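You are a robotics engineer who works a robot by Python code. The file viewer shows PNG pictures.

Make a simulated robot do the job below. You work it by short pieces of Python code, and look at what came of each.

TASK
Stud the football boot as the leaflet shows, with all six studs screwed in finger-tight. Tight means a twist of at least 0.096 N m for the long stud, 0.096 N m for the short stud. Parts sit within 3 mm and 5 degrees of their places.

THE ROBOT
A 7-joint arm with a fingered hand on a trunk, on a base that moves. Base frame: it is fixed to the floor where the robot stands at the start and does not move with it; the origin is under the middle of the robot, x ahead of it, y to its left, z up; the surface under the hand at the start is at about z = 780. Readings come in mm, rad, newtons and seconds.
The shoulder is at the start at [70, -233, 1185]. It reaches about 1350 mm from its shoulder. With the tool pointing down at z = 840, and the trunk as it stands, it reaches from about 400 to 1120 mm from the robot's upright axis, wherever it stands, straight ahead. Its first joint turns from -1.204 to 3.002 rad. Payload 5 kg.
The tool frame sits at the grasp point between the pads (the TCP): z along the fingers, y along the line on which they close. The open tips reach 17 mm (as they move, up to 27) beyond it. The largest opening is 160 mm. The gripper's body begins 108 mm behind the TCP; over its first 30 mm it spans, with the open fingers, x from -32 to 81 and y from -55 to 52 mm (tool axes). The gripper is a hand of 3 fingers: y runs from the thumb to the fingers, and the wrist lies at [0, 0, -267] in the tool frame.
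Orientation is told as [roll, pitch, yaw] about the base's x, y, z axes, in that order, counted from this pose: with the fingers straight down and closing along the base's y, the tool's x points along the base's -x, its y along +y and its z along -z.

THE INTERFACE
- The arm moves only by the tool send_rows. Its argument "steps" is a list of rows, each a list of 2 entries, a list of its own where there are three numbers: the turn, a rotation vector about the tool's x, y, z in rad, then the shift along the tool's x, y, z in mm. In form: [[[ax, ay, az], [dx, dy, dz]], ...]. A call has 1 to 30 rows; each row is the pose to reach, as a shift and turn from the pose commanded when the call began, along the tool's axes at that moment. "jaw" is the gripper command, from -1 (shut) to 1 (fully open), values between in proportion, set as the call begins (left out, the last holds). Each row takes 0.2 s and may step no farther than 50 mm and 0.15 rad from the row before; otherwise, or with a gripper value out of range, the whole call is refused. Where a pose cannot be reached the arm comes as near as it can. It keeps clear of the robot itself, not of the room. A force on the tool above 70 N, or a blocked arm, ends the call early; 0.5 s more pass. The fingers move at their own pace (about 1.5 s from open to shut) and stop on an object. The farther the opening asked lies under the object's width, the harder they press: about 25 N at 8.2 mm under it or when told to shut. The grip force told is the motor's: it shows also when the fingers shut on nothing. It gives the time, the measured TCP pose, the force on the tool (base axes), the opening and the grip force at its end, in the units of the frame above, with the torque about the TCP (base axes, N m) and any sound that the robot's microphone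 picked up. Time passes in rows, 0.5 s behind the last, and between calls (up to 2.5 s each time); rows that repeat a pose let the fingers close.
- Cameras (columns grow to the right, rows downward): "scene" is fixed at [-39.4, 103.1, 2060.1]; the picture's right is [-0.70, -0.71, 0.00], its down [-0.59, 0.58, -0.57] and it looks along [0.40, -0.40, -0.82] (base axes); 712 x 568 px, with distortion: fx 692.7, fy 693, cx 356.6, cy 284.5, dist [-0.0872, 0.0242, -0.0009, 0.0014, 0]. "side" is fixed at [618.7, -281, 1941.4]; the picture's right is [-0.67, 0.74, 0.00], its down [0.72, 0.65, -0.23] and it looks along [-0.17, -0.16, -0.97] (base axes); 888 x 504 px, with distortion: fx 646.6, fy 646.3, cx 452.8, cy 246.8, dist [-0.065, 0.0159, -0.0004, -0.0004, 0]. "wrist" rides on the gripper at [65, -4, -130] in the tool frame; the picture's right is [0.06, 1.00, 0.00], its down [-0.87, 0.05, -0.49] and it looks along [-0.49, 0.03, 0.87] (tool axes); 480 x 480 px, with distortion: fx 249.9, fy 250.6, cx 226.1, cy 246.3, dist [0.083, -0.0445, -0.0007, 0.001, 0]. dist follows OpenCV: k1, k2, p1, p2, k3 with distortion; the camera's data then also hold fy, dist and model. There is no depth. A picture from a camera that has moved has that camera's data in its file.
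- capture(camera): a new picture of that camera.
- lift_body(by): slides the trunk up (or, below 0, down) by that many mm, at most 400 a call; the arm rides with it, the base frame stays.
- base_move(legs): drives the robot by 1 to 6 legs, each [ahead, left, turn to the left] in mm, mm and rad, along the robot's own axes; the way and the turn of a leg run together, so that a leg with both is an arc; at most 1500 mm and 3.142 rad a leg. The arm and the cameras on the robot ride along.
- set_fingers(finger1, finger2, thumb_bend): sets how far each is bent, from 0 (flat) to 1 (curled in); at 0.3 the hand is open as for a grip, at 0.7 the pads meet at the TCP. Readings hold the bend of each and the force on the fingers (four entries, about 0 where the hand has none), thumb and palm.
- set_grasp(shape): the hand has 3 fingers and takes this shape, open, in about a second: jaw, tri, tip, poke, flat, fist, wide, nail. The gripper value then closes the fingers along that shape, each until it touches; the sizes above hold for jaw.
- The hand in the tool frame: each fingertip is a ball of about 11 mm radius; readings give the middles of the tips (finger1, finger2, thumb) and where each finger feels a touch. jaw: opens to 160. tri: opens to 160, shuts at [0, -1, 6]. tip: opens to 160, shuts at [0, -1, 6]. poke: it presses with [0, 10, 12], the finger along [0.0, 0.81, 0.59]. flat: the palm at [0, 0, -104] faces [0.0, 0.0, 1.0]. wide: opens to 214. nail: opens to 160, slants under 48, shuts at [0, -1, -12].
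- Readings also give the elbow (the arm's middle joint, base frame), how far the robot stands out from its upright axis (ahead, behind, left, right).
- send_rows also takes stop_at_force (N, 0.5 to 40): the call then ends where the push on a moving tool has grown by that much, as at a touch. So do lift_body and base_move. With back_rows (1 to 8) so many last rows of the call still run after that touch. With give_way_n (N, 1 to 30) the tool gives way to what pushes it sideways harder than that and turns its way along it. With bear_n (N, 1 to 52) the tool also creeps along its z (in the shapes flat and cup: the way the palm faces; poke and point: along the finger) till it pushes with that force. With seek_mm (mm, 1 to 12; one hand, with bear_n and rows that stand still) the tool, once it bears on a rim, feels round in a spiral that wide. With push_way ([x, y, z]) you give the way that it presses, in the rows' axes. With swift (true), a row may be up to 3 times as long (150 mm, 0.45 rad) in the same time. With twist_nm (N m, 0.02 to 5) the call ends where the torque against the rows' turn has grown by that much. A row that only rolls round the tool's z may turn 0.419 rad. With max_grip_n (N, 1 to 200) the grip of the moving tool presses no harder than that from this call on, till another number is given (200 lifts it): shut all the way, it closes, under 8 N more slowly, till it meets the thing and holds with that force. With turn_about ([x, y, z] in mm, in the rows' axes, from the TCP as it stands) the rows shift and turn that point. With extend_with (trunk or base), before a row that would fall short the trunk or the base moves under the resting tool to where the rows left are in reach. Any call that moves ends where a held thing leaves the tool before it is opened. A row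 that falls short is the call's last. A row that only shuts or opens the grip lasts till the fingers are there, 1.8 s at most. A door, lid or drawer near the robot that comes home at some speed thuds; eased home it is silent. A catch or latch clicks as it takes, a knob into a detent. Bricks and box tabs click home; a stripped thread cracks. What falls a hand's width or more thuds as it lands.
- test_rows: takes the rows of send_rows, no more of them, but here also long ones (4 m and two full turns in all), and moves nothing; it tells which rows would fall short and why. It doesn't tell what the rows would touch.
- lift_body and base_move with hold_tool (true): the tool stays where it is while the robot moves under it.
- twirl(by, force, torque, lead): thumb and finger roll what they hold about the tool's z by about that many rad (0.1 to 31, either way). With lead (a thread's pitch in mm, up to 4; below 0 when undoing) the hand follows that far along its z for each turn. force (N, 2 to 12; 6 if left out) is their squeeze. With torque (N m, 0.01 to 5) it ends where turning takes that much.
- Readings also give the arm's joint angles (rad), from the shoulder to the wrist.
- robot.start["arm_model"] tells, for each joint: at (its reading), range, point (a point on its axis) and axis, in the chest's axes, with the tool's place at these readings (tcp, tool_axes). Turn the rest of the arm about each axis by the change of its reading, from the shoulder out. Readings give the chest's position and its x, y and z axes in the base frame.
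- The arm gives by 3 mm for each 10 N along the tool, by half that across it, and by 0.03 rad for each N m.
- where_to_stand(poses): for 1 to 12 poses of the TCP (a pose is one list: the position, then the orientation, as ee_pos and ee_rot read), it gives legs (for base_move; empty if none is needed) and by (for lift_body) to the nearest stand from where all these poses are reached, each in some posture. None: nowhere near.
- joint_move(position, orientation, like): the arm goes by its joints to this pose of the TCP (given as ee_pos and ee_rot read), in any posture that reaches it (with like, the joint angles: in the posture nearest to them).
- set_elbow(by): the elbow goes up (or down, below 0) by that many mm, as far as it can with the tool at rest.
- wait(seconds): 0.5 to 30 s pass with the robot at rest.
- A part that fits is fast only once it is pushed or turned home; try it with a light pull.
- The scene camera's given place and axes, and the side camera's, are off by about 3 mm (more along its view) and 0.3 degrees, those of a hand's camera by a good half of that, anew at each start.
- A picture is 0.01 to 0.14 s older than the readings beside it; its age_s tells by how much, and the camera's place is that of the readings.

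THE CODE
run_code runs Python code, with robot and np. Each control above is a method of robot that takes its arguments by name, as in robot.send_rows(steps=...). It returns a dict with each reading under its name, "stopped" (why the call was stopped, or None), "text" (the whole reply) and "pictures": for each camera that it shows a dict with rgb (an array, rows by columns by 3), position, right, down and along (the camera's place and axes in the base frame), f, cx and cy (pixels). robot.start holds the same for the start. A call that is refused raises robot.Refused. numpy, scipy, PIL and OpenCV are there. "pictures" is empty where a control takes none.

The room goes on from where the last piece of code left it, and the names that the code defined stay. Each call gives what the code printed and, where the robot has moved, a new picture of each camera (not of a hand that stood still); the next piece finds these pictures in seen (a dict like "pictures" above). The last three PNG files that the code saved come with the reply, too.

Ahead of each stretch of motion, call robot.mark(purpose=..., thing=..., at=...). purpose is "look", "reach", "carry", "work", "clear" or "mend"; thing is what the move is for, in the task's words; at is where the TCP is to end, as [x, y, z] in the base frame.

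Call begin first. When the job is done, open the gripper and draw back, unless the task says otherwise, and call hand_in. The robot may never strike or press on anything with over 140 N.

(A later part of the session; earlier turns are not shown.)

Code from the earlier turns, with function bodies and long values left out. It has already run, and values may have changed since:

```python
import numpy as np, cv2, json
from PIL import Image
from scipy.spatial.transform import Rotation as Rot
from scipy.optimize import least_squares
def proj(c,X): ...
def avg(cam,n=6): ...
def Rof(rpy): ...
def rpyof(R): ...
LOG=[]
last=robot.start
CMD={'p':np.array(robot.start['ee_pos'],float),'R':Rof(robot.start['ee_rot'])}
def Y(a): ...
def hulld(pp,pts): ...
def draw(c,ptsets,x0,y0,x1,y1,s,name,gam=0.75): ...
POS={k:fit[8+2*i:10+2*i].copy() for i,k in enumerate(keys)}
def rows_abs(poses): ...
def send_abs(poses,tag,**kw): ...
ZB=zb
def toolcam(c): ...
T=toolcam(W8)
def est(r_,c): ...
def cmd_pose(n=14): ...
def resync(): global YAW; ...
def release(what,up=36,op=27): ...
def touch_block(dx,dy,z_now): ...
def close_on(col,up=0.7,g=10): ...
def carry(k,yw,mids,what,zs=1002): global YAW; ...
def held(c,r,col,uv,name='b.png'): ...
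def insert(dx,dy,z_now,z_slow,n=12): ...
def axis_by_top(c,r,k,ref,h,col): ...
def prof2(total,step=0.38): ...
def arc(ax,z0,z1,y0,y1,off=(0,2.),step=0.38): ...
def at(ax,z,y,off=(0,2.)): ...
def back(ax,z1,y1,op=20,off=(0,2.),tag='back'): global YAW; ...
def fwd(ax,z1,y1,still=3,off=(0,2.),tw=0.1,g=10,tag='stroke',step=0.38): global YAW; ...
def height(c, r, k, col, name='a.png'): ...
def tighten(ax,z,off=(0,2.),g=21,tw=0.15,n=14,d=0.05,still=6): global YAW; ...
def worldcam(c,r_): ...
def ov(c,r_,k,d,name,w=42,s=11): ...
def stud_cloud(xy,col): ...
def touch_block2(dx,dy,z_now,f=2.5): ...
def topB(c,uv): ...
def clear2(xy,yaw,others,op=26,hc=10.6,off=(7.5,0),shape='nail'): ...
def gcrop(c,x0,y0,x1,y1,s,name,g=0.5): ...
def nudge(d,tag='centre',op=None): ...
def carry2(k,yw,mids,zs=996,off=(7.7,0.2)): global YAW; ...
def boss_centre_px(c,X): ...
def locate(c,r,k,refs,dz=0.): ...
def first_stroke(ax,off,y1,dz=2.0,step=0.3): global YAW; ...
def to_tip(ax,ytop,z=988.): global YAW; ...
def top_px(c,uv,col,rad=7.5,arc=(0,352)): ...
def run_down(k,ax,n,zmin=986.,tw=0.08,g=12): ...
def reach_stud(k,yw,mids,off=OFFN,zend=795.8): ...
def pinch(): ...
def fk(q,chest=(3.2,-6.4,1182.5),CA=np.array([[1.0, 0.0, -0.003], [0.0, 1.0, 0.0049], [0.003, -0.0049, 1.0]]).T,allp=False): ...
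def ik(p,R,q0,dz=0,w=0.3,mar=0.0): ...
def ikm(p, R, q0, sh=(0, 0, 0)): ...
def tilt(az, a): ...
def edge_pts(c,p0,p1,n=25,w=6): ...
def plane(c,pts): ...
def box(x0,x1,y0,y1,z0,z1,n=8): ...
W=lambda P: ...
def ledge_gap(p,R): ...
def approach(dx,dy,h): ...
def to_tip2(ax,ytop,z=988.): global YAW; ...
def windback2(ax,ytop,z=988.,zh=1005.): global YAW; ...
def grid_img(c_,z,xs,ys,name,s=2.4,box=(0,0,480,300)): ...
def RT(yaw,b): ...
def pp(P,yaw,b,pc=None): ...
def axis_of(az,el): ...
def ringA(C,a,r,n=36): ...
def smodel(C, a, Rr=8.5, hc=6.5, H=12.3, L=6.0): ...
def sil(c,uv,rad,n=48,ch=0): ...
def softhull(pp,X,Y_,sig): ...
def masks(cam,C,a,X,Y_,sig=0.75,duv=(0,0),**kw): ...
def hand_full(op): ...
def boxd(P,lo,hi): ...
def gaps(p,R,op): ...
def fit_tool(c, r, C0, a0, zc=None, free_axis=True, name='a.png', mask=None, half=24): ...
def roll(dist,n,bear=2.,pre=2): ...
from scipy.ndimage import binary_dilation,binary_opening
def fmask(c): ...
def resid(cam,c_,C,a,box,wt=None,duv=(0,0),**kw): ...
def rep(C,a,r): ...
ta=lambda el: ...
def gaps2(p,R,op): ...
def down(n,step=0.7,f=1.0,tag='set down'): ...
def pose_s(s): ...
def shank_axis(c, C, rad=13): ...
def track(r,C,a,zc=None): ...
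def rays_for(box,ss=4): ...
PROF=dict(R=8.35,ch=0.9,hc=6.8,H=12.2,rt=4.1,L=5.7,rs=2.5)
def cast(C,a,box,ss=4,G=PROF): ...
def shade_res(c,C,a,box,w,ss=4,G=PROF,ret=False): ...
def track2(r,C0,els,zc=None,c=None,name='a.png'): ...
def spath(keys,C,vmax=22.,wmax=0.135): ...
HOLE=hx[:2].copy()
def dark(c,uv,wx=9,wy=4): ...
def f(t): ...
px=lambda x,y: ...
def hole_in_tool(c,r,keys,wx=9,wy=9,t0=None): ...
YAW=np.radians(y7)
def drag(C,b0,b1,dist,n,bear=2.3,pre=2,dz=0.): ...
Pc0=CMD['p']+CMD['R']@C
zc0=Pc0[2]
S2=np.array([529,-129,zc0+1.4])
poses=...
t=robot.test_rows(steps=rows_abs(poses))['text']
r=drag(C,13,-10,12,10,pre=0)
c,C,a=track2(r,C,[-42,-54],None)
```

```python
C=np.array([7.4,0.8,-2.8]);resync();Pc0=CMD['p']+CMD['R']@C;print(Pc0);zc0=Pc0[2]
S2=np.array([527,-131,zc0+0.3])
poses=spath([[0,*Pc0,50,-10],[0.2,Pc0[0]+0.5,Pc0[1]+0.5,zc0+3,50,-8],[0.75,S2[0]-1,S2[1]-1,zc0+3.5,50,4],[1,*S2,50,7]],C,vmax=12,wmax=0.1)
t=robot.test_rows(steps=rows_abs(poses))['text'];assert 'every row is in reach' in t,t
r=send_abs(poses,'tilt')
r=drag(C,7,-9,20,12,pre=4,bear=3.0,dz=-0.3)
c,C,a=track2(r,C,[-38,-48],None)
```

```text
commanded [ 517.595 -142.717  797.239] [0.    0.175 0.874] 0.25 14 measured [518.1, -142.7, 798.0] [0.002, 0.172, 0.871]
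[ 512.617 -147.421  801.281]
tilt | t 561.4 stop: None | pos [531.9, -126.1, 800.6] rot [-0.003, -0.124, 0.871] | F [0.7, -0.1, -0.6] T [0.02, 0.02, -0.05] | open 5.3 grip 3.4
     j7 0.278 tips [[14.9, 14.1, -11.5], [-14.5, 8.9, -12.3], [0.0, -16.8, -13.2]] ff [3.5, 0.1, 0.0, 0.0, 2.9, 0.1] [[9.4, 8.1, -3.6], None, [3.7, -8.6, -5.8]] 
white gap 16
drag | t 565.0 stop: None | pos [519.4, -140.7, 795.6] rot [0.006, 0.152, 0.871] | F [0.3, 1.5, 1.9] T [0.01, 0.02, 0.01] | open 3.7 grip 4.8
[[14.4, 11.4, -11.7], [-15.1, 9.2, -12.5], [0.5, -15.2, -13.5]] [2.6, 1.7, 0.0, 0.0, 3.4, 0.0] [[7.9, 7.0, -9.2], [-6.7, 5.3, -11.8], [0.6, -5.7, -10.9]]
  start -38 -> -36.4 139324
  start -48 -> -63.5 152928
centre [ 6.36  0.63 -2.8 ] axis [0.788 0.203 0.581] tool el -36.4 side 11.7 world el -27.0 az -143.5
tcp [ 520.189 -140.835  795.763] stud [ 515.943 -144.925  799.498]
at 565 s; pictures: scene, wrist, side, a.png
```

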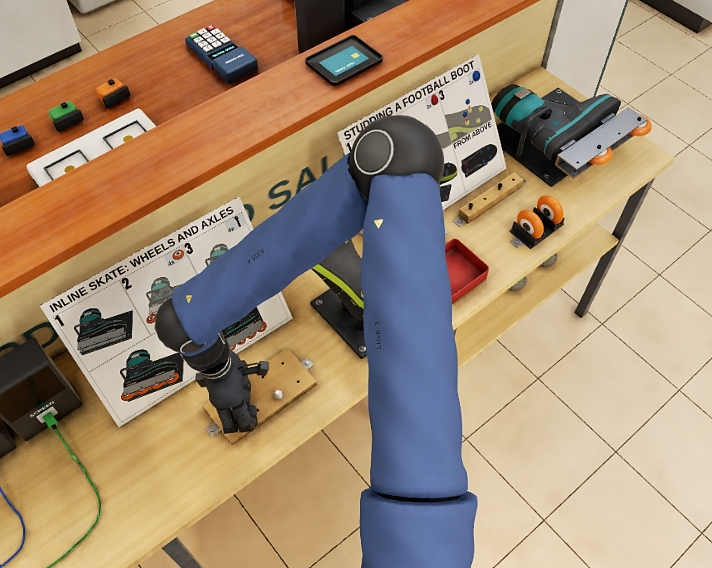

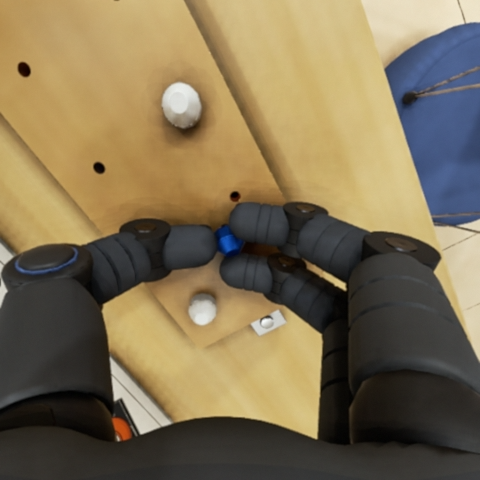

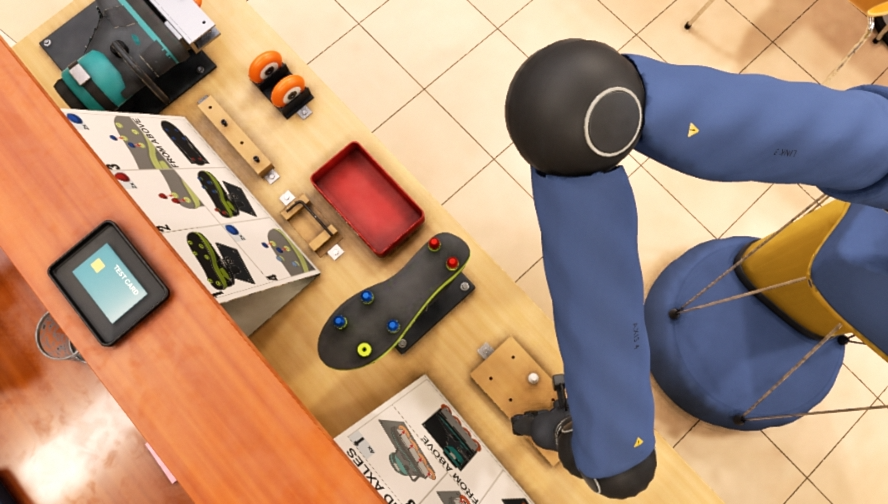

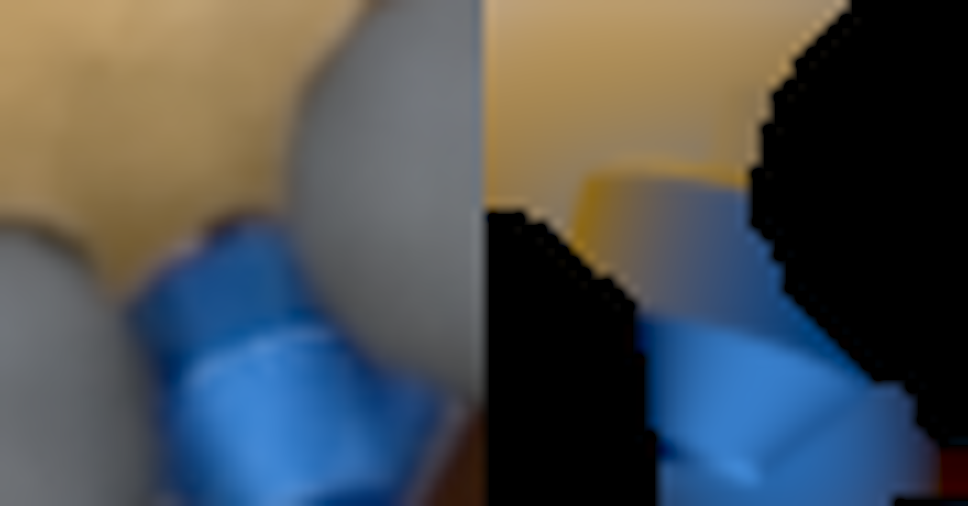

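```python
gcrop(c,190,205,270,280,12,'b.png',0.6)
def ax_of(el,sd): el,sd=np.radians([el,sd]);return np.array([np.cos(el)*np.cos(sd),np.sin(sd),-np.sin(el)*np.cos(sd)])
def track3(r,C0,starts,c=None,name='a.png',zc=None):
    c=avg('wrist',6) if c is None else c;u=proj(T,C0)[0].round().astype(int);box=(int(u[0]-22),int(u[1]-23),int(u[0]+22),int(u[1]+23));w=fmask(c)[box[1]:box[3],box[0]:box[2]].ravel()
    up=Rof(r['ee_rot']).T@[0,0,1.];e=est(r,c)
    def par(x):
        z=C0[2] if zc is None else (zc-e[2]-up[0]*x[0]-up[1]*x[1])/up[2];return np.array([x[0],x[1],z]),ax_of(*np.degrees(x[2:]*0.1))
    f=lambda x:shade_res(c,*par(x),box,w);best=None
    for el,sd in starts:
        s=least_squares(f,[C0[0],C0[1],np.radians(el)*10,np.radians(sd)*10],jac=lambda x:np.stack([(f(x+0.12*d)-f(x-0.12*d))/0.24 for d in np.eye(4)],1),loss='soft_l1',f_scale=12,max_nfev=18)
        print('  start',el,sd,'->',s.x[:2].round(1),np.degrees(s.x[2:]*0.1).round(1),round(s.cost))
        if best is None or s.cost<best.cost: best=s
    C,a=par(best.x);rep(C,a,r);print('tcp',e,'stud',e+Rof(r['ee_rot'])@C)
    im=np.concatenate([c['fl'][box[1]:box[3],box[0]:box[2]],shade_res(c,C,a,box,w,ret=True)*w.reshape(46,44,1)],1)
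    if name: Image.fromarray((255*(np.clip(cv2.resize(im,None,fx=11,fy=11,interpolation=cv2.INTER_CUBIC),0,255)/255)**0.6).astype(np.uint8)).save(name)
    return c,C,a
c,C,a=track3(r,np.array([1.5,2.,-5.5]),[(-50,-15),(-65,-15),(-75,-10)],c=c)
```

```text
start -50 -15 -> [1.9 2.1] [-61.1  -5.4] 109764
  start -65 -15 -> [1.9 2. ] [-61.1  -6.4] 109848
  start -75 -10 -> [2.  2.1] [-60.7  -4.6] 109645
centre [ 2.01  2.15 -5.5 ] axis [ 0.488 -0.081  0.869] tool el -60.7 side -4.6 world el -51.8 az -123.1
tcp [ 520.189 -140.835  795.763] stud [ 517.828 -140.353  801.517]
at 565 s; pictures: b.png, a.png
```

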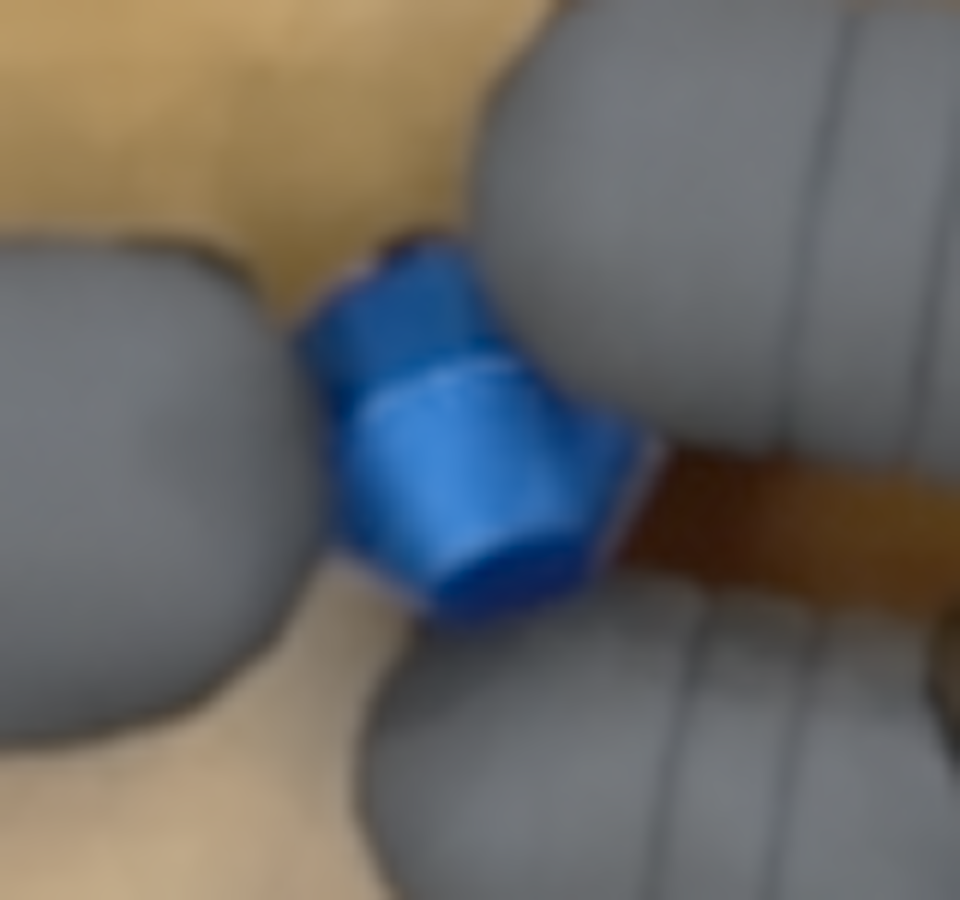

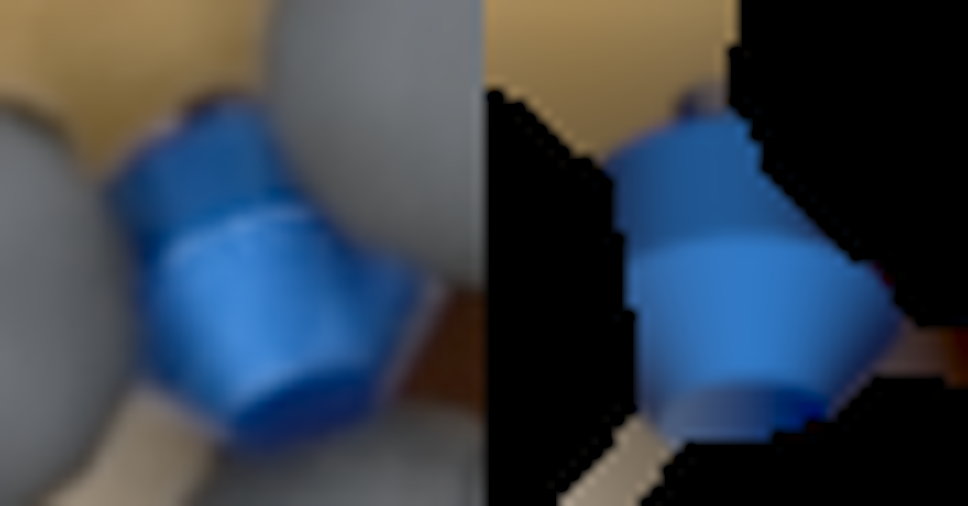

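```python
def fmask(c):
    f=c['fl'];g=(abs(f[...,2]-f[...,0])<12)&(f.mean(2)<85)
    return (~binary_dilation(binary_opening(g,np.ones((5,5))),iterations=1)).astype(float)
ht,res=hole_in_tool(c,r,('R2','B2','R1'),8,8);Rw=Rof(r['ee_rot']);e=est(r,c);zb_=(e+Rw@ht)[2];print(ht,res.round(2),zb_)
c,C,a=track3(r,np.array([1.5,2.,-4.]),[(-55,-22),(-48,-22),(-60,-28)],c=c,zc=zb_+8.3)
m=smodel(C,a,Rr=8.4,hc=6.8,H=13,L=5.7);m['u']=ringA(C-a*4.3,a,8.4)
draw(c,[(proj(T,np.r_[m['b'],m['u'],m['t']]),(0,255,0)),(proj(T,m['s']),(255,0,0))],190,185,270,275,11,'b.png',0.6)
```

```text
[22.246  5.14   7.281] [-0.2   0.03  0.29  0.15 -0.1  -0.16] 791.9652727534004
  start -55 -22 -> [1.6 2.4] [-59.1  -8.2] 131316
  start -48 -22 -> [1.7 2.5] [-58.4  -7. ] 130799
  start -60 -28 -> [1.7 2.4] [-58.5  -8.9] 131258
centre [ 1.74  2.5  -4.27] axis [ 0.52  -0.122  0.845] tool el -58.4 side -7.0 world el -49.3 az -119.8
tcp [ 520.189 -140.835  795.763] stud [ 517.609 -140.058  800.265]
at 565 s; pictures: a.png, b.png
```

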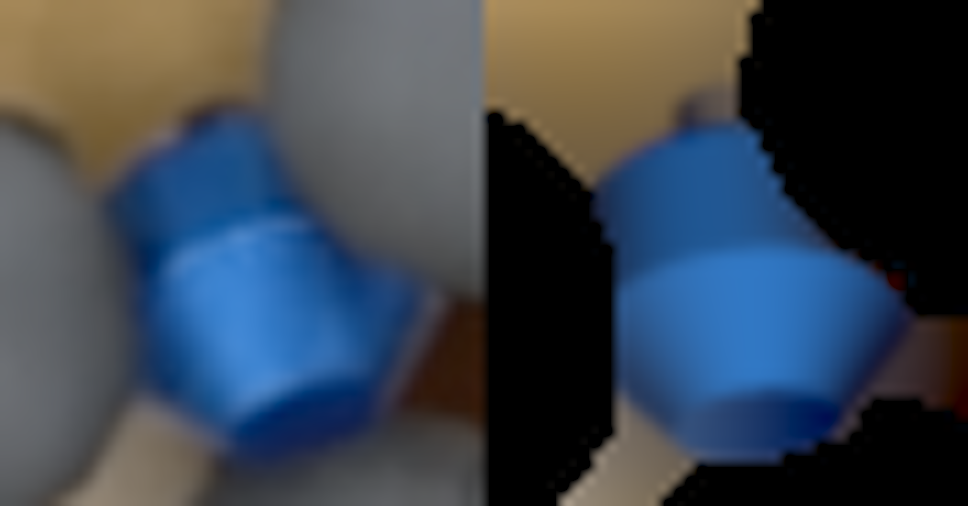

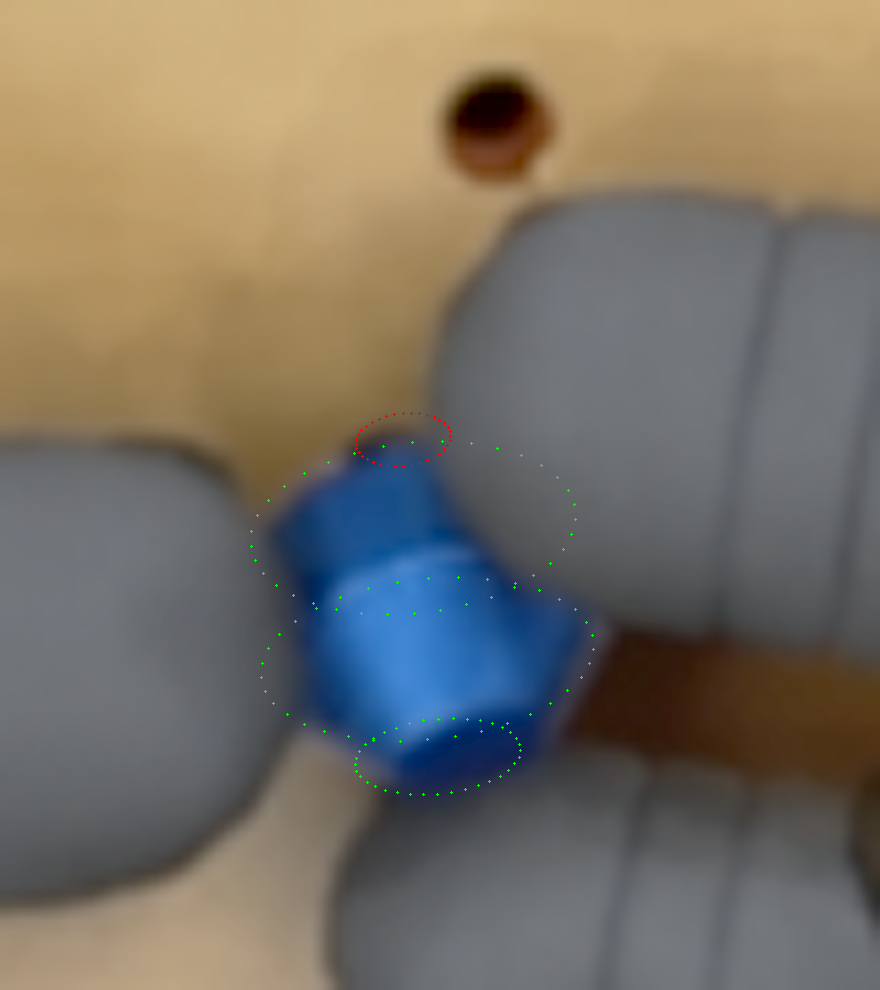

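```python
import inspect, types
print(PROF, HOLE, POS, ZB, CMD, np.degrees(YAW))
c=avg('wrist',8)
gcrop(c,170,150,290,290,7,'a.png')
from PIL import Image
Image.fromarray(c['rgb']).resize((960,960),Image.BICUBIC).save('b.png')
```

```text
{'R': 8.35, 'ch': 0.9, 'hc': 7.7, 'H': 13.0, 'rt': 4.1, 'L': 5.7, 'rs': 2.5} [ 501.39  -155.344] {'R1': array([ 548.893, -258.362]), 'B1': array([ 493.967, -252.724]), 'B2': array([ 551.97 , -208.478]), 'B3': array([ 556.591, -158.576]), 'R2': array([ 502.883, -154.648]), 'B4': array([ 506.871, -104.48 ]), 'W1': array([ 498.425, -203.686]), 'W2': array([ 561.212, -108.675])} 794.1066492231901 {'p': array([ 532.553, -125.626,  799.704]), 'R': array([[-0.638, -0.766,  0.078],
       [-0.76 ,  0.643,  0.093],
       [-0.122, -0.   , -0.993]])} 50.08556780515349
at 565 s; pictures: a.png, b.png
```

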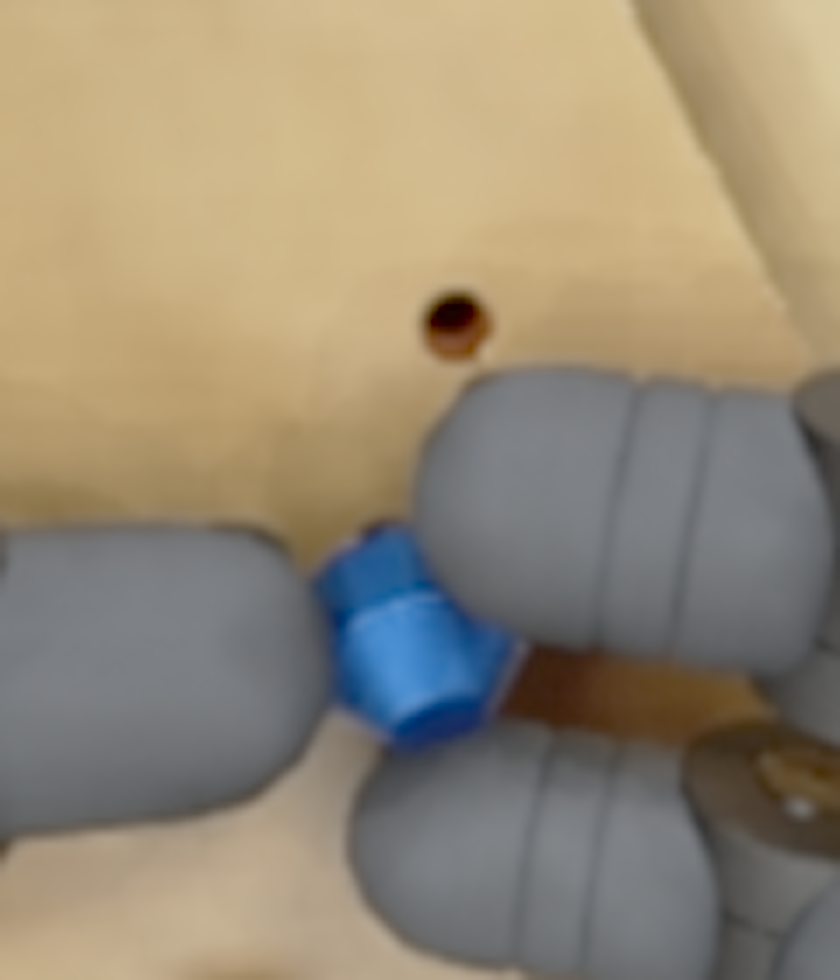

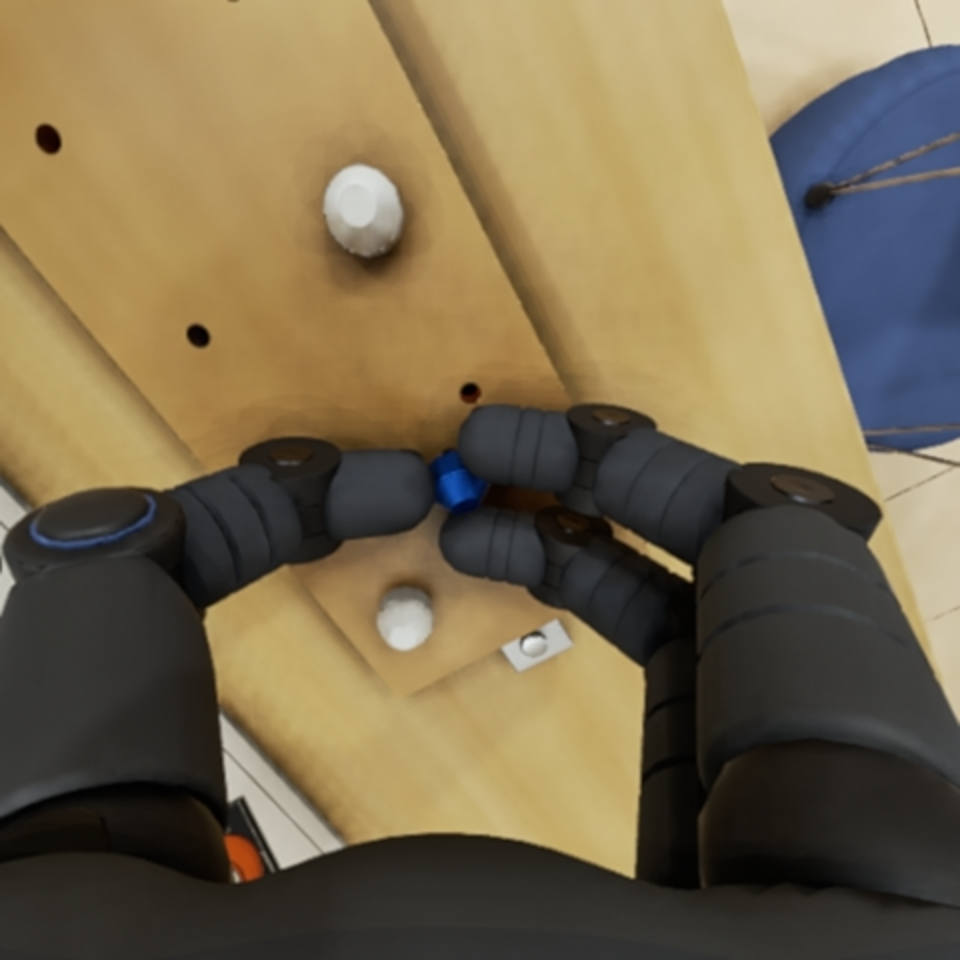

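```python
for t,r_ in LOG[-14:]: print(t,r_.get('t'),r_['ee_pos'],r_['ee_rot'],r_['wrist_force'],r_['opening'],r_['stopped'])
resync()
r=last
c=avg('wrist',12)
h,res=hole_in_tool(c,r,('R2','B2','R1'));print(h,res)
C=np.array([1.7,2.5,-4.3])
def show(c,C,a,name,box=(205,212,255,265),s=17,extra=[]):
    G=PROF;u=C+a*3.4
    rings=[(ringA(u-a*0.9,a,G['R']),(0,255,0)),(ringA(u-a*G['hc'],a,G['R']),(0,255,0)),(ringA(u-a*G['H'],a,G['rt']),(255,255,0)),(ringA(u+a*G['L'],a,G['rs']),(255,0,0))]
    draw(c,[(proj(T,p_),col) for p_,col in rings]+extra,*box,s,name,0.5)
show(c,C,ax_of(-56,-18),'a.png')
gcrop(c,205,212,255,265,17,'b.png')
```

```text
lower 537.0 [509.6, -142.9, 812.0] [0.005, -1.029, 0.78] [0.6, -0.2, -0.1] 4.9 None
open 539.0 [509.5, -143.2, 811.9] [0.005, -1.03, 0.779] [-0.3, -0.9, 1.5] 26.8 None
swing 542.1 [514.2, -130.3, 800.5] [0.004, 0.186, 0.981] [-0.3, -0.8, 0.3] 25.3 None
centre 542.9 [514.2, -128.5, 800.3] [0.001, 0.188, 0.979] [-0.8, -0.1, 0.3] 25.3 None
centre 543.8 [514.5, -132.3, 798.8] [0.003, 0.188, 0.979] [-0.1, -0.2, -0.7] 25.3 None
close 545.5 [514.5, -132.2, 798.8] [0.003, 0.188, 0.979] [0.5, -0.2, 1.1] 6.3 None
tilt 547.4 [533.6, -123.3, 804.0] [0.005, -0.433, 0.869] [-0.1, 0.8, -0.5] 6.1 None
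drag 550.1 [525.2, -131.4, 801.0] [0.006, -0.143, 0.872] [0.7, -0.4, 1.3] 5.9 None
drag 552.3 [516.2, -142.4, 798.1] [0.006, 0.174, 0.871] [0.2, -0.4, 1.1] 5.9 None
tilt 554.7 [535.3, -122.9, 805.0] [0.003, -0.576, 0.871] [0.1, -1.0, -0.2] 5.4 None
drag 557.5 [525.4, -133.8, 800.3] [0.002, -0.231, 0.872] [-0.3, 0.2, 1.3] 5.2 None
drag 560.0 [518.1, -142.7, 798.0] [0.002, 0.172, 0.871] [-0.1, 0.5, 0.3] 5.2 None
tilt 561.4 [531.9, -126.1, 800.6] [-0.003, -0.124, 0.871] [0.7, -0.1, -0.6] 5.3 None
drag 565.0 [519.4, -140.7, 795.6] [0.006, 0.152, 0.871] [0.3, 1.5, 1.9] 3.7 None
commanded [ 518.891 -141.076  794.853] [0.001 0.156 0.874] 0.26 14 measured [519.4, -140.7, 795.6] [0.006, 0.152, 0.871]
[22.2    5.364  6.83 ] [-0.153 -0.377  0.367  0.466 -0.215 -0.11 ]
at 565 s; pictures: scene, wrist, side, a.png, b.png
```

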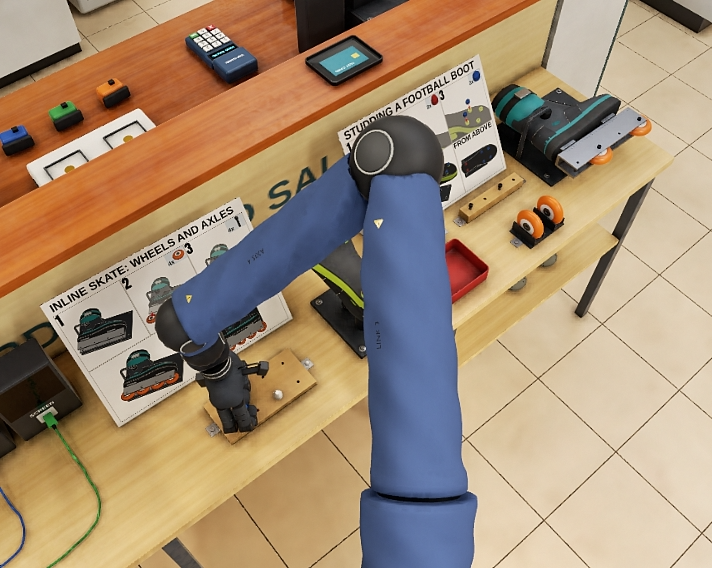

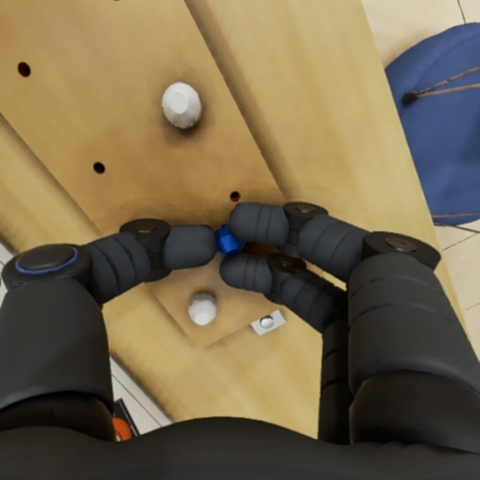

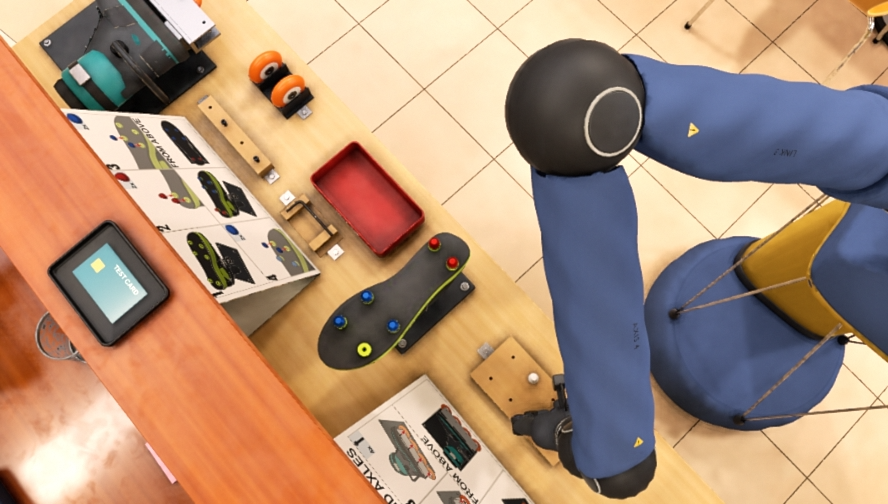

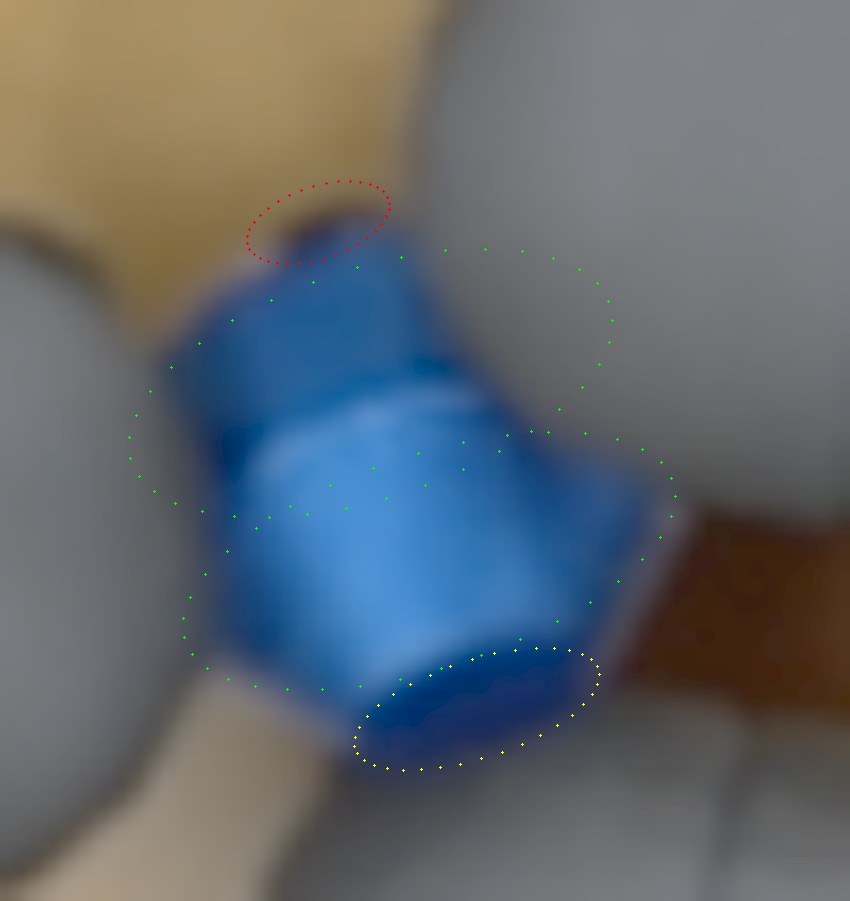

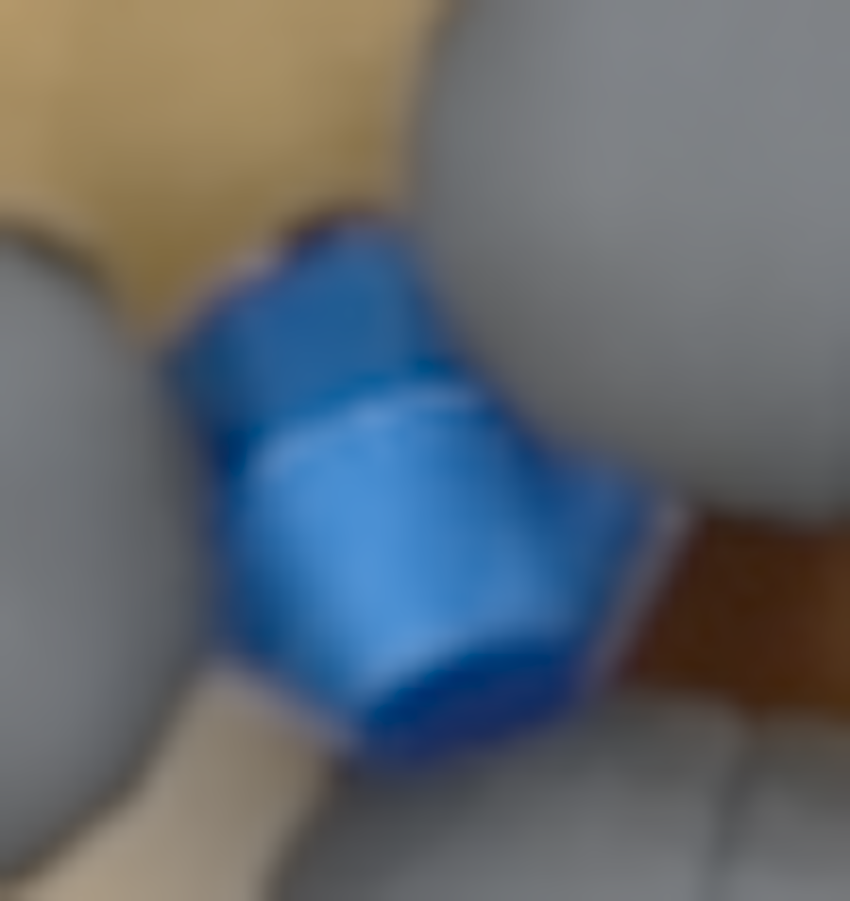

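```python
def P17(l,box=(205,212),s=17): return np.array([[box[0]+x/s-0.5,box[1]+y/s-0.5] for x,y in l])
def ringN(C,a,R,n=180):
    b1=np.cross(a,[0,1,0.]);b1/=np.linalg.norm(b1);b2=np.cross(a,b1);t=np.linspace(0,2*np.pi,n)
    return C+R*(np.cos(t)[:,None]*b1+np.sin(t)[:,None]*b2)
def dmin(A,B): return np.linalg.norm(A[:,None]-B[None],axis=2).min(1)
obs=dict(top=P17([(358,735),(400,690),(470,655),(540,645),(583,665),(560,715),(490,750),(410,765)]),
 up=P17([(255,465),(300,432),(370,405),(440,392),(490,400)]),
 lo=P17([(175,355),(215,310),(280,265),(350,235),(400,225)]),
 tip=P17([(290,235),(325,212),(370,208)]),
 sil=P17([(235,660),(290,700),(340,735),(665,525),(635,590),(605,650)]))
def hres(C,a,G,obs):
    u=C+a*3.4;top=proj(T,ringN(u-a*G['H'],a,G['rt']));up=proj(T,ringN(u-a*G['hc'],a,G['R']));lo=proj(T,ringN(u-a*G['ch'],a,G['R']));un_=proj(T,ringN(u,a,G['R']-G['ch']));tip=proj(T,ringN(u+a*G['L'],a,G['rs']))
    o=[]
    if 'top' in obs:o.append(dmin(obs['top'],top))
    if 'up' in obs:o.append(dmin(obs['up'],up))
    if 'lo' in obs:o.append(hulld(np.r_[lo,un_,up],obs['lo']))
    if 'tip' in obs:o.append(dmin(obs['tip'],tip))
    if 'sil' in obs:o.append(hulld(np.r_[top,up],obs['sil']))
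    return np.concatenate(o)
for z in (-3.5,-4.3,-5.5):
    s=least_squares(lambda x:hres(np.array([x[0],x[1],z]),ax_of(x[2],x[3]),PROF,obs),[1.7,2.5,-56,-18],x_scale=[1,1,5,5],diff_step=0.01)
    C=np.array([s.x[0],s.x[1],z]);a=ax_of(*s.x[2:]);print(z,s.x.round(2),np.std(s.fun).round(2));rep(C,a,r)
    upw=Rof(r['ee_rot']).T@[0,0,1.];u=C+a*3.4
    print('  heights over block: collar',((ringN(u,a,7.45)-h)@upw).min().round(2),((ringN(u-a*.9,a,8.35)-h)@upw).min().round(2),'tip',((ringN(u+a*5.7,a,2.5)-h)@upw).min().round(2),'tip centre',(u+a*5.7).round(2))
    if z==-4.3: show(c,C,a,'a.png')
```

```text
-3.5 [  2.16   2.85 -57.08 -12.27] 0.77
centre [ 2.16  2.85 -3.5 ] axis [ 0.531 -0.213  0.82 ] tool el -57.1 side -12.3 world el -47.0 az -112.4
  heights over block: collar -0.4 -0.36 tip -1.2 tip centre [6.99 0.92 3.96]
-4.3 [  1.77   2.86 -63.57 -11.55] 0.75
centre [ 1.77  2.86 -4.3 ] axis [ 0.436 -0.2    0.877] tool el -63.6 side -11.5 world el -53.4 az -111.0
  heights over block: collar 0.72 0.9 tip -0.9 tip centre [5.74 1.04 3.68]
-5.5 [  2.4    2.83 -63.7  -11.74] 0.79
centre [ 2.4   2.83 -5.5 ] axis [ 0.434 -0.204  0.878] tool el -63.7 side -11.7 world el -53.4 az -110.7
  heights over block: collar 2.01 2.19 tip 0.38 tip centre [6.35 0.97 2.49]
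at 565 s; pictures: a.png
```

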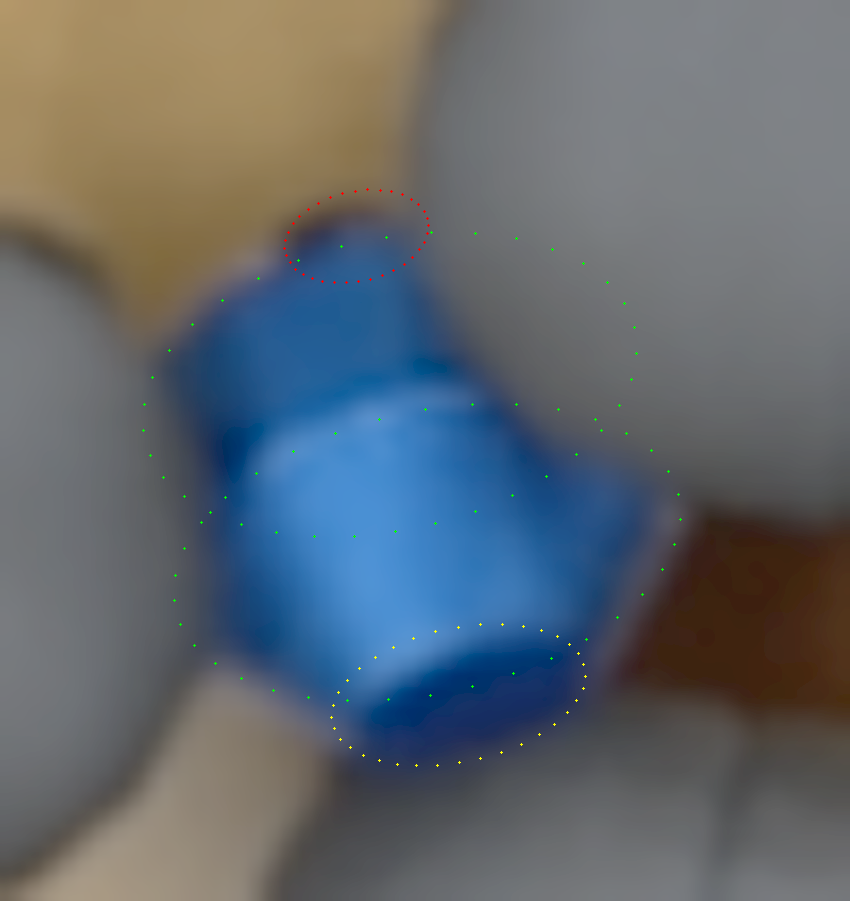

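```python
TIP=np.array([6.0,0.35,3.0]);AST=ax_of(-57,-16.5)
R0=Rof(last['ee_rot']);p0=np.array(last['ee_pos']);aw=R0@AST;hd=np.r_[aw[:2]/np.linalg.norm(aw[:2]),0];kk=np.cross([0,0,1.],hd)
print('heading',np.degrees(np.arctan2(hd[1],hd[0])),'lean',np.degrees(np.arccos(-aw[2])))
P0=p0+R0@TIP;PH=p0+R0@h;print(P0,PH)
P1=PH-7*hd;P1[2]=P0[2]+0.4
Pc=CMD['p']+CMD['R']@TIP
ps=[]
for s_,zf in zip((0.0,0.12,0.36,0.64,0.88,1.0),(0.8,1,1,1,1,1)):
    R=Rot.from_rotvec(kk*np.radians(22)*s_).as_matrix()@CMD['R'];P=Pc+(P1-Pc)*s_;P[2]=Pc[2]+(P1[2]-Pc[2])*zf
    ps.append((P-R@TIP,R))
F=np.array(last['fingertips'])
for p_,R in ps: print(p_.round(1),((F@R.T+p_)[:,2]-11).round(1),gaps2(p_,R,4))
print(robot.test_rows(steps=rows_abs(ps))['text'][:300])
```

```text
heading -106.46815969143802 lean 44.154681332634226
[ 515.006 -145.347  793.545] [ 500.47  -154.793  792.242]
[ 518.9 -141.1  795.7] [798.6 794.8 798.1] {'boot': 212, 'plate': 206, 'table': 15, 'block': 1, 'white': 24, 'leaflet': 72, 'body': 92}
[ 517.4 -141.5  796.2] [798.7 796.1 798.4] {'boot': 205, 'plate': 204, 'table': 16, 'block': 2, 'white': 26, 'leaflet': 74, 'body': 93}
[ 514.5 -142.2  796.7] [798.5 798.3 798.4] {'boot': 192, 'plate': 199, 'table': 16, 'block': 2, 'white': 30, 'leaflet': 76, 'body': 94}
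[ 511.  -143.2  797.3] [798.  800.7 798.2] {'boot': 177, 'plate': 193, 'table': 16, 'block': 2, 'white': 34, 'leaflet': 79, 'body': 92}
[ 508.  -144.1  797.8] [797.5 802.5 797.9] {'boot': 165, 'plate': 188, 'table': 16, 'block': 2, 'white': 30, 'leaflet': 81, 'body': 88}
[ 506.5 -144.5  798. ] [797.2 803.4 797.7] {'boot': 159, 'plate': 184, 'table': 16, 'block': 1, 'white': 28, 'leaflet': 81, 'body': 85}
every row is in reach
fingertips at the last pose, as now bent (base frame): [[488.0, -151.0, 808.0], [509.0, -131.0, 815.0], [518.0, -157.0, 808.0]]
at 565 s; pictures: scene, wrist, side
```

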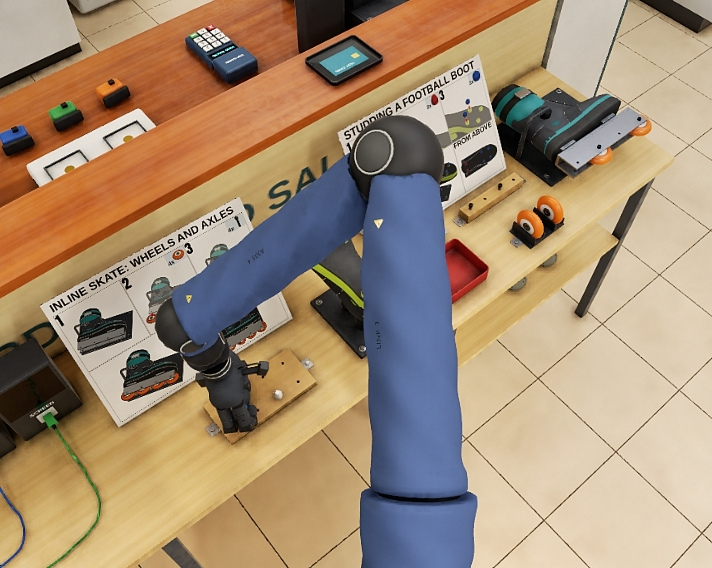

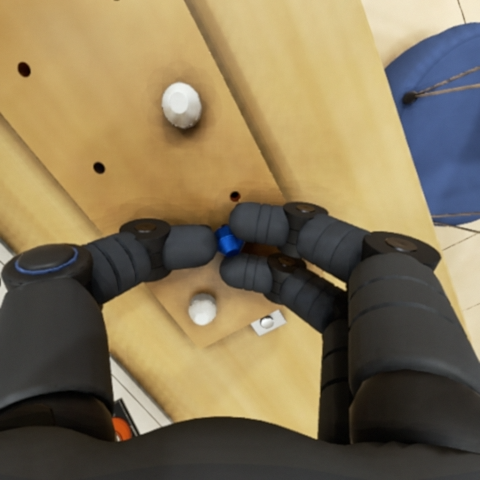

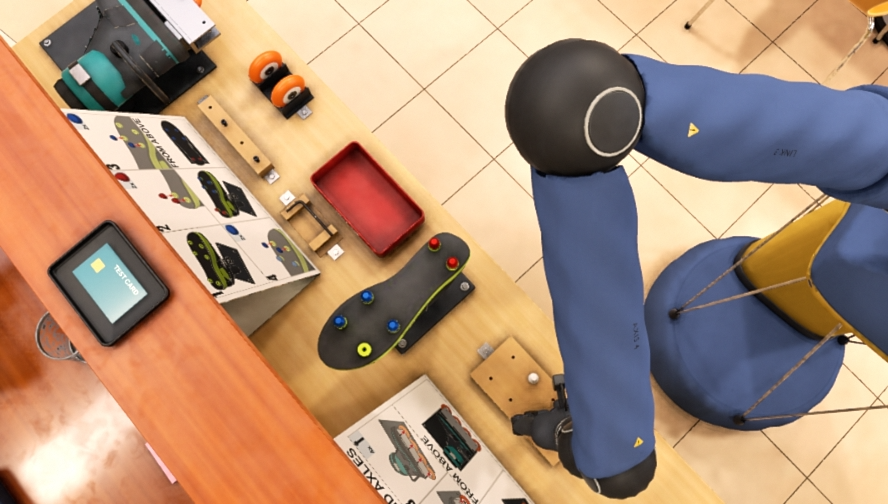

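```python
P1=PH-6.5*hd;P1[2]=P0[2]+0.5
ps=[]
for s_,zf in zip((0.05,0.25,0.55,0.85,1.0),(0.9,1,1,1,1)):
    R=Rot.from_rotvec(kk*np.radians(15)*s_).as_matrix()@CMD['R'];P=Pc+(P1-Pc)*s_;P[2]=Pc[2]+(P1[2]-Pc[2])*zf
    ps.append((P-R@TIP,R))
robot.mark(purpose="mend",thing="fallen short blue stud: stand it up in a free hole of the block",at=[round(float(v),1) for v in ps[-1][0]])
c_old=c
r=send_abs(ps,'tilt toward hole')
c=avg('wrist',12)
Rw=Rof(r['ee_rot']);t0=Rw.T@(PH-np.array(r['ee_pos']));print('expected hole',t0)
h1,res=hole_in_tool(c,r,('R2','B2','R1'),wx=6,wy=6,t0=t0);print(h1,res)
gcrop(c,195,190,265,265,12,'a.png')
gcrop(c_old,195,190,265,265,12,'b.png')
```

```text
tilt toward hole | t 566.8 stop: None | pos [506.8, -145.7, 797.8] rot [0.107, -0.084, 0.877] | F [-0.8, -0.4, -0.3] T [-0.01, -0.01, 0.03] | open 3.6 grip 4.9
     j7 0.206 tips [[14.4, 11.4, -11.7], [-15.1, 9.2, -12.5], [0.5, -15.2, -13.5]] ff [2.5, 1.3, 0.0, 0.0, 3.0, 0.0] [[8.3, 6.5, -9.9], [-7.1, 4.4, -11.4], [-0.2, -5.5, -9.7]] 
expected hole [7.706 7.813 5.764]
code150:4: RuntimeWarning: invalid value encountered in divide
  w=np.clip(1-g/bg-0.12,0,1);return np.array([(X*w).sum(),(Y_*w).sum()])/w.sum()
code150:2: RuntimeWarning: invalid value encountered in cast
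  u=np.round(uv).astype(int);Y_,X=np.mgrid[u[1]-wy:u[1]+wy+1,u[0]-wx:u[0]+wx+1];g=c['fl'][Y_,X,0]
code150:2: RuntimeWarning: overflow encountered in scalar subtract
  u=np.round(uv).astype(int);Y_,X=np.mgrid[u[1]-wy:u[1]+wy+1,u[0]-wx:u[0]+wx+1];g=c['fl'][Y_,X,0]
numpy/lib/_index_tricks_impl.py:166: RuntimeWarning: overflow encountered in scalar subtract
  math.ceil((stop - start) / step))
Traceback (most recent call last):
  File "code172", line 12, in <module>
    h1,res=hole_in_tool(c,r,('R2','B2','R1'),wx=6,wy=6,t0=t0);print(h1,res)
           ~~~~~~~~~~~~^^^^^^^^^^^^^^^^^^^^^^^^^^^^^^^^^^^^^^
  File "code156", line 3, in hole_in_tool
    ob={k:dark(c,dark(c,proj(T,t0+Rw.T@np.r_[rel[k],0])[0],wx+2,wy+2),wx,wy) for k in keys}
          ~~~~^^^^^^^^^^^^^^^^^^^^^^^^^^^^^^^^^^^^^^^^^^^^^^^^^^^^^^^^^^^^^^
  File "code150", line 2, in dark
    u=np.round(uv).astype(int);Y_,X=np.mgrid[u[1]-wy:u[1]+wy+1,u[0]-wx:u[0]+wx+1];g=c['fl'][Y_,X,0]
                                                                                    ~~~~~~~^^^^^^^^
IndexError: index 9223372036854775802 is out of bounds for axis 0 with size 480
at 567 s; pictures: scene, wrist, side
```

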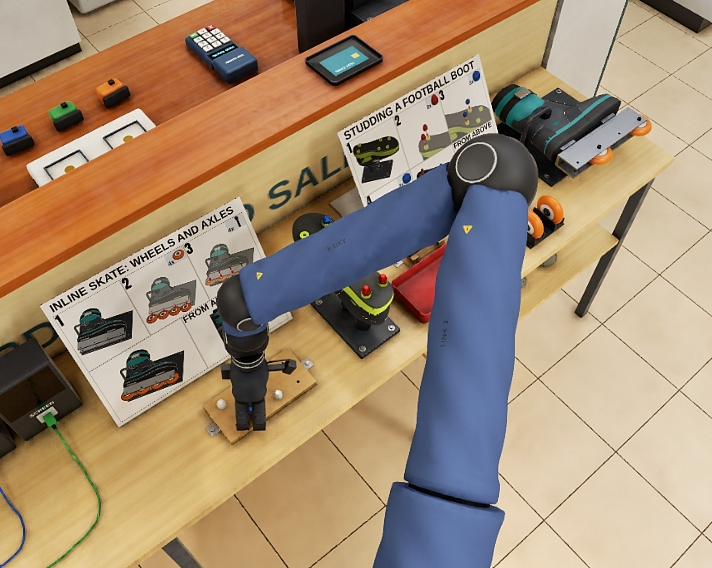

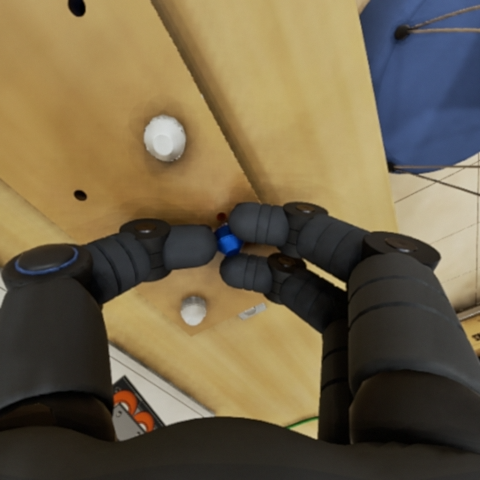

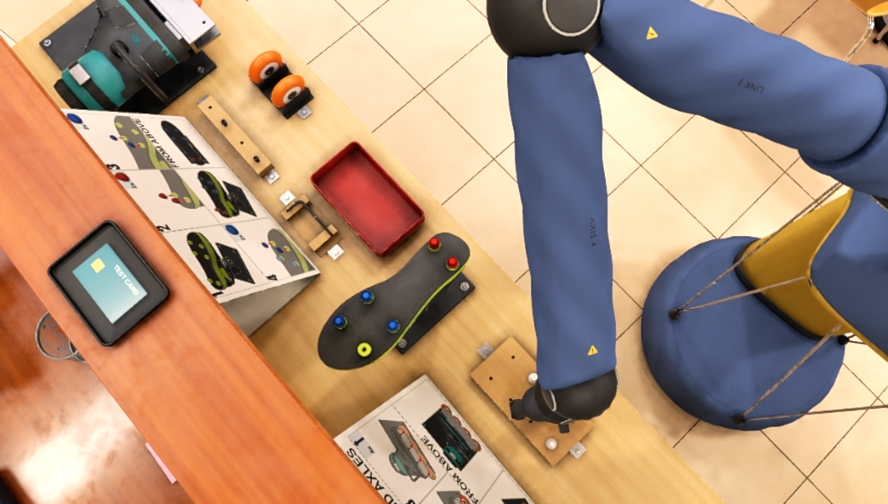

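```python
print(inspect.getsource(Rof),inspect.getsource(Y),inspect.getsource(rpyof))
Rprev=R0.copy();R0=np.diag([-1.,1,-1]);print(Rof([0.006,0.152,0.871])-Rprev)
import dis
used=set()
def gl(co):
    for i in dis.get_instructions(co):
        if i.opname=='LOAD_GLOBAL': used.add(i.argval)
    for k_ in co.co_consts:
        if hasattr(k_,'co_code'): gl(k_)
for k_,v_ in list(globals().items()):
    if isinstance(v_,types.FunctionType) and v_.__code__.co_filename.startswith('code'): gl(v_.__code__)
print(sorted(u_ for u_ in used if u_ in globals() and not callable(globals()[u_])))
Rw=Rof(r['ee_rot']);t0=Rw.T@(PH-np.array(r['ee_pos']));print('expected hole',t0,proj(T,t0),CMD['p'])
gcrop(c,195,190,265,265,12,'a.png')
gcrop(c_old,195,190,265,265,12,'b.png')
```

```text
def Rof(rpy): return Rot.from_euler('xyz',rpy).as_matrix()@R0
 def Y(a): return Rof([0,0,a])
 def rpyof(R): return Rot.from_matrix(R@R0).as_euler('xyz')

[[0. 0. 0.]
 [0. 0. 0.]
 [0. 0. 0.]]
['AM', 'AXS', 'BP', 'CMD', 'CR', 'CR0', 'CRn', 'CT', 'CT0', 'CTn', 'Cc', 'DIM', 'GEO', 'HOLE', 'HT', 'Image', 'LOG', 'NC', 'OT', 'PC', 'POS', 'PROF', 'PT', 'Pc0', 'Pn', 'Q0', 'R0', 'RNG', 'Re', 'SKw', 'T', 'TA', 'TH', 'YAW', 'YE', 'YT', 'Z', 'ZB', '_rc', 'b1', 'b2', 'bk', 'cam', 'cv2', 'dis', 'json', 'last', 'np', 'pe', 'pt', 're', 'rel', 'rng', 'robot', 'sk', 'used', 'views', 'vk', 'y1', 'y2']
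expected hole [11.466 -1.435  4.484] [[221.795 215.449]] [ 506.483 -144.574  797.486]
at 567 s; pictures: a.png, b.png
```

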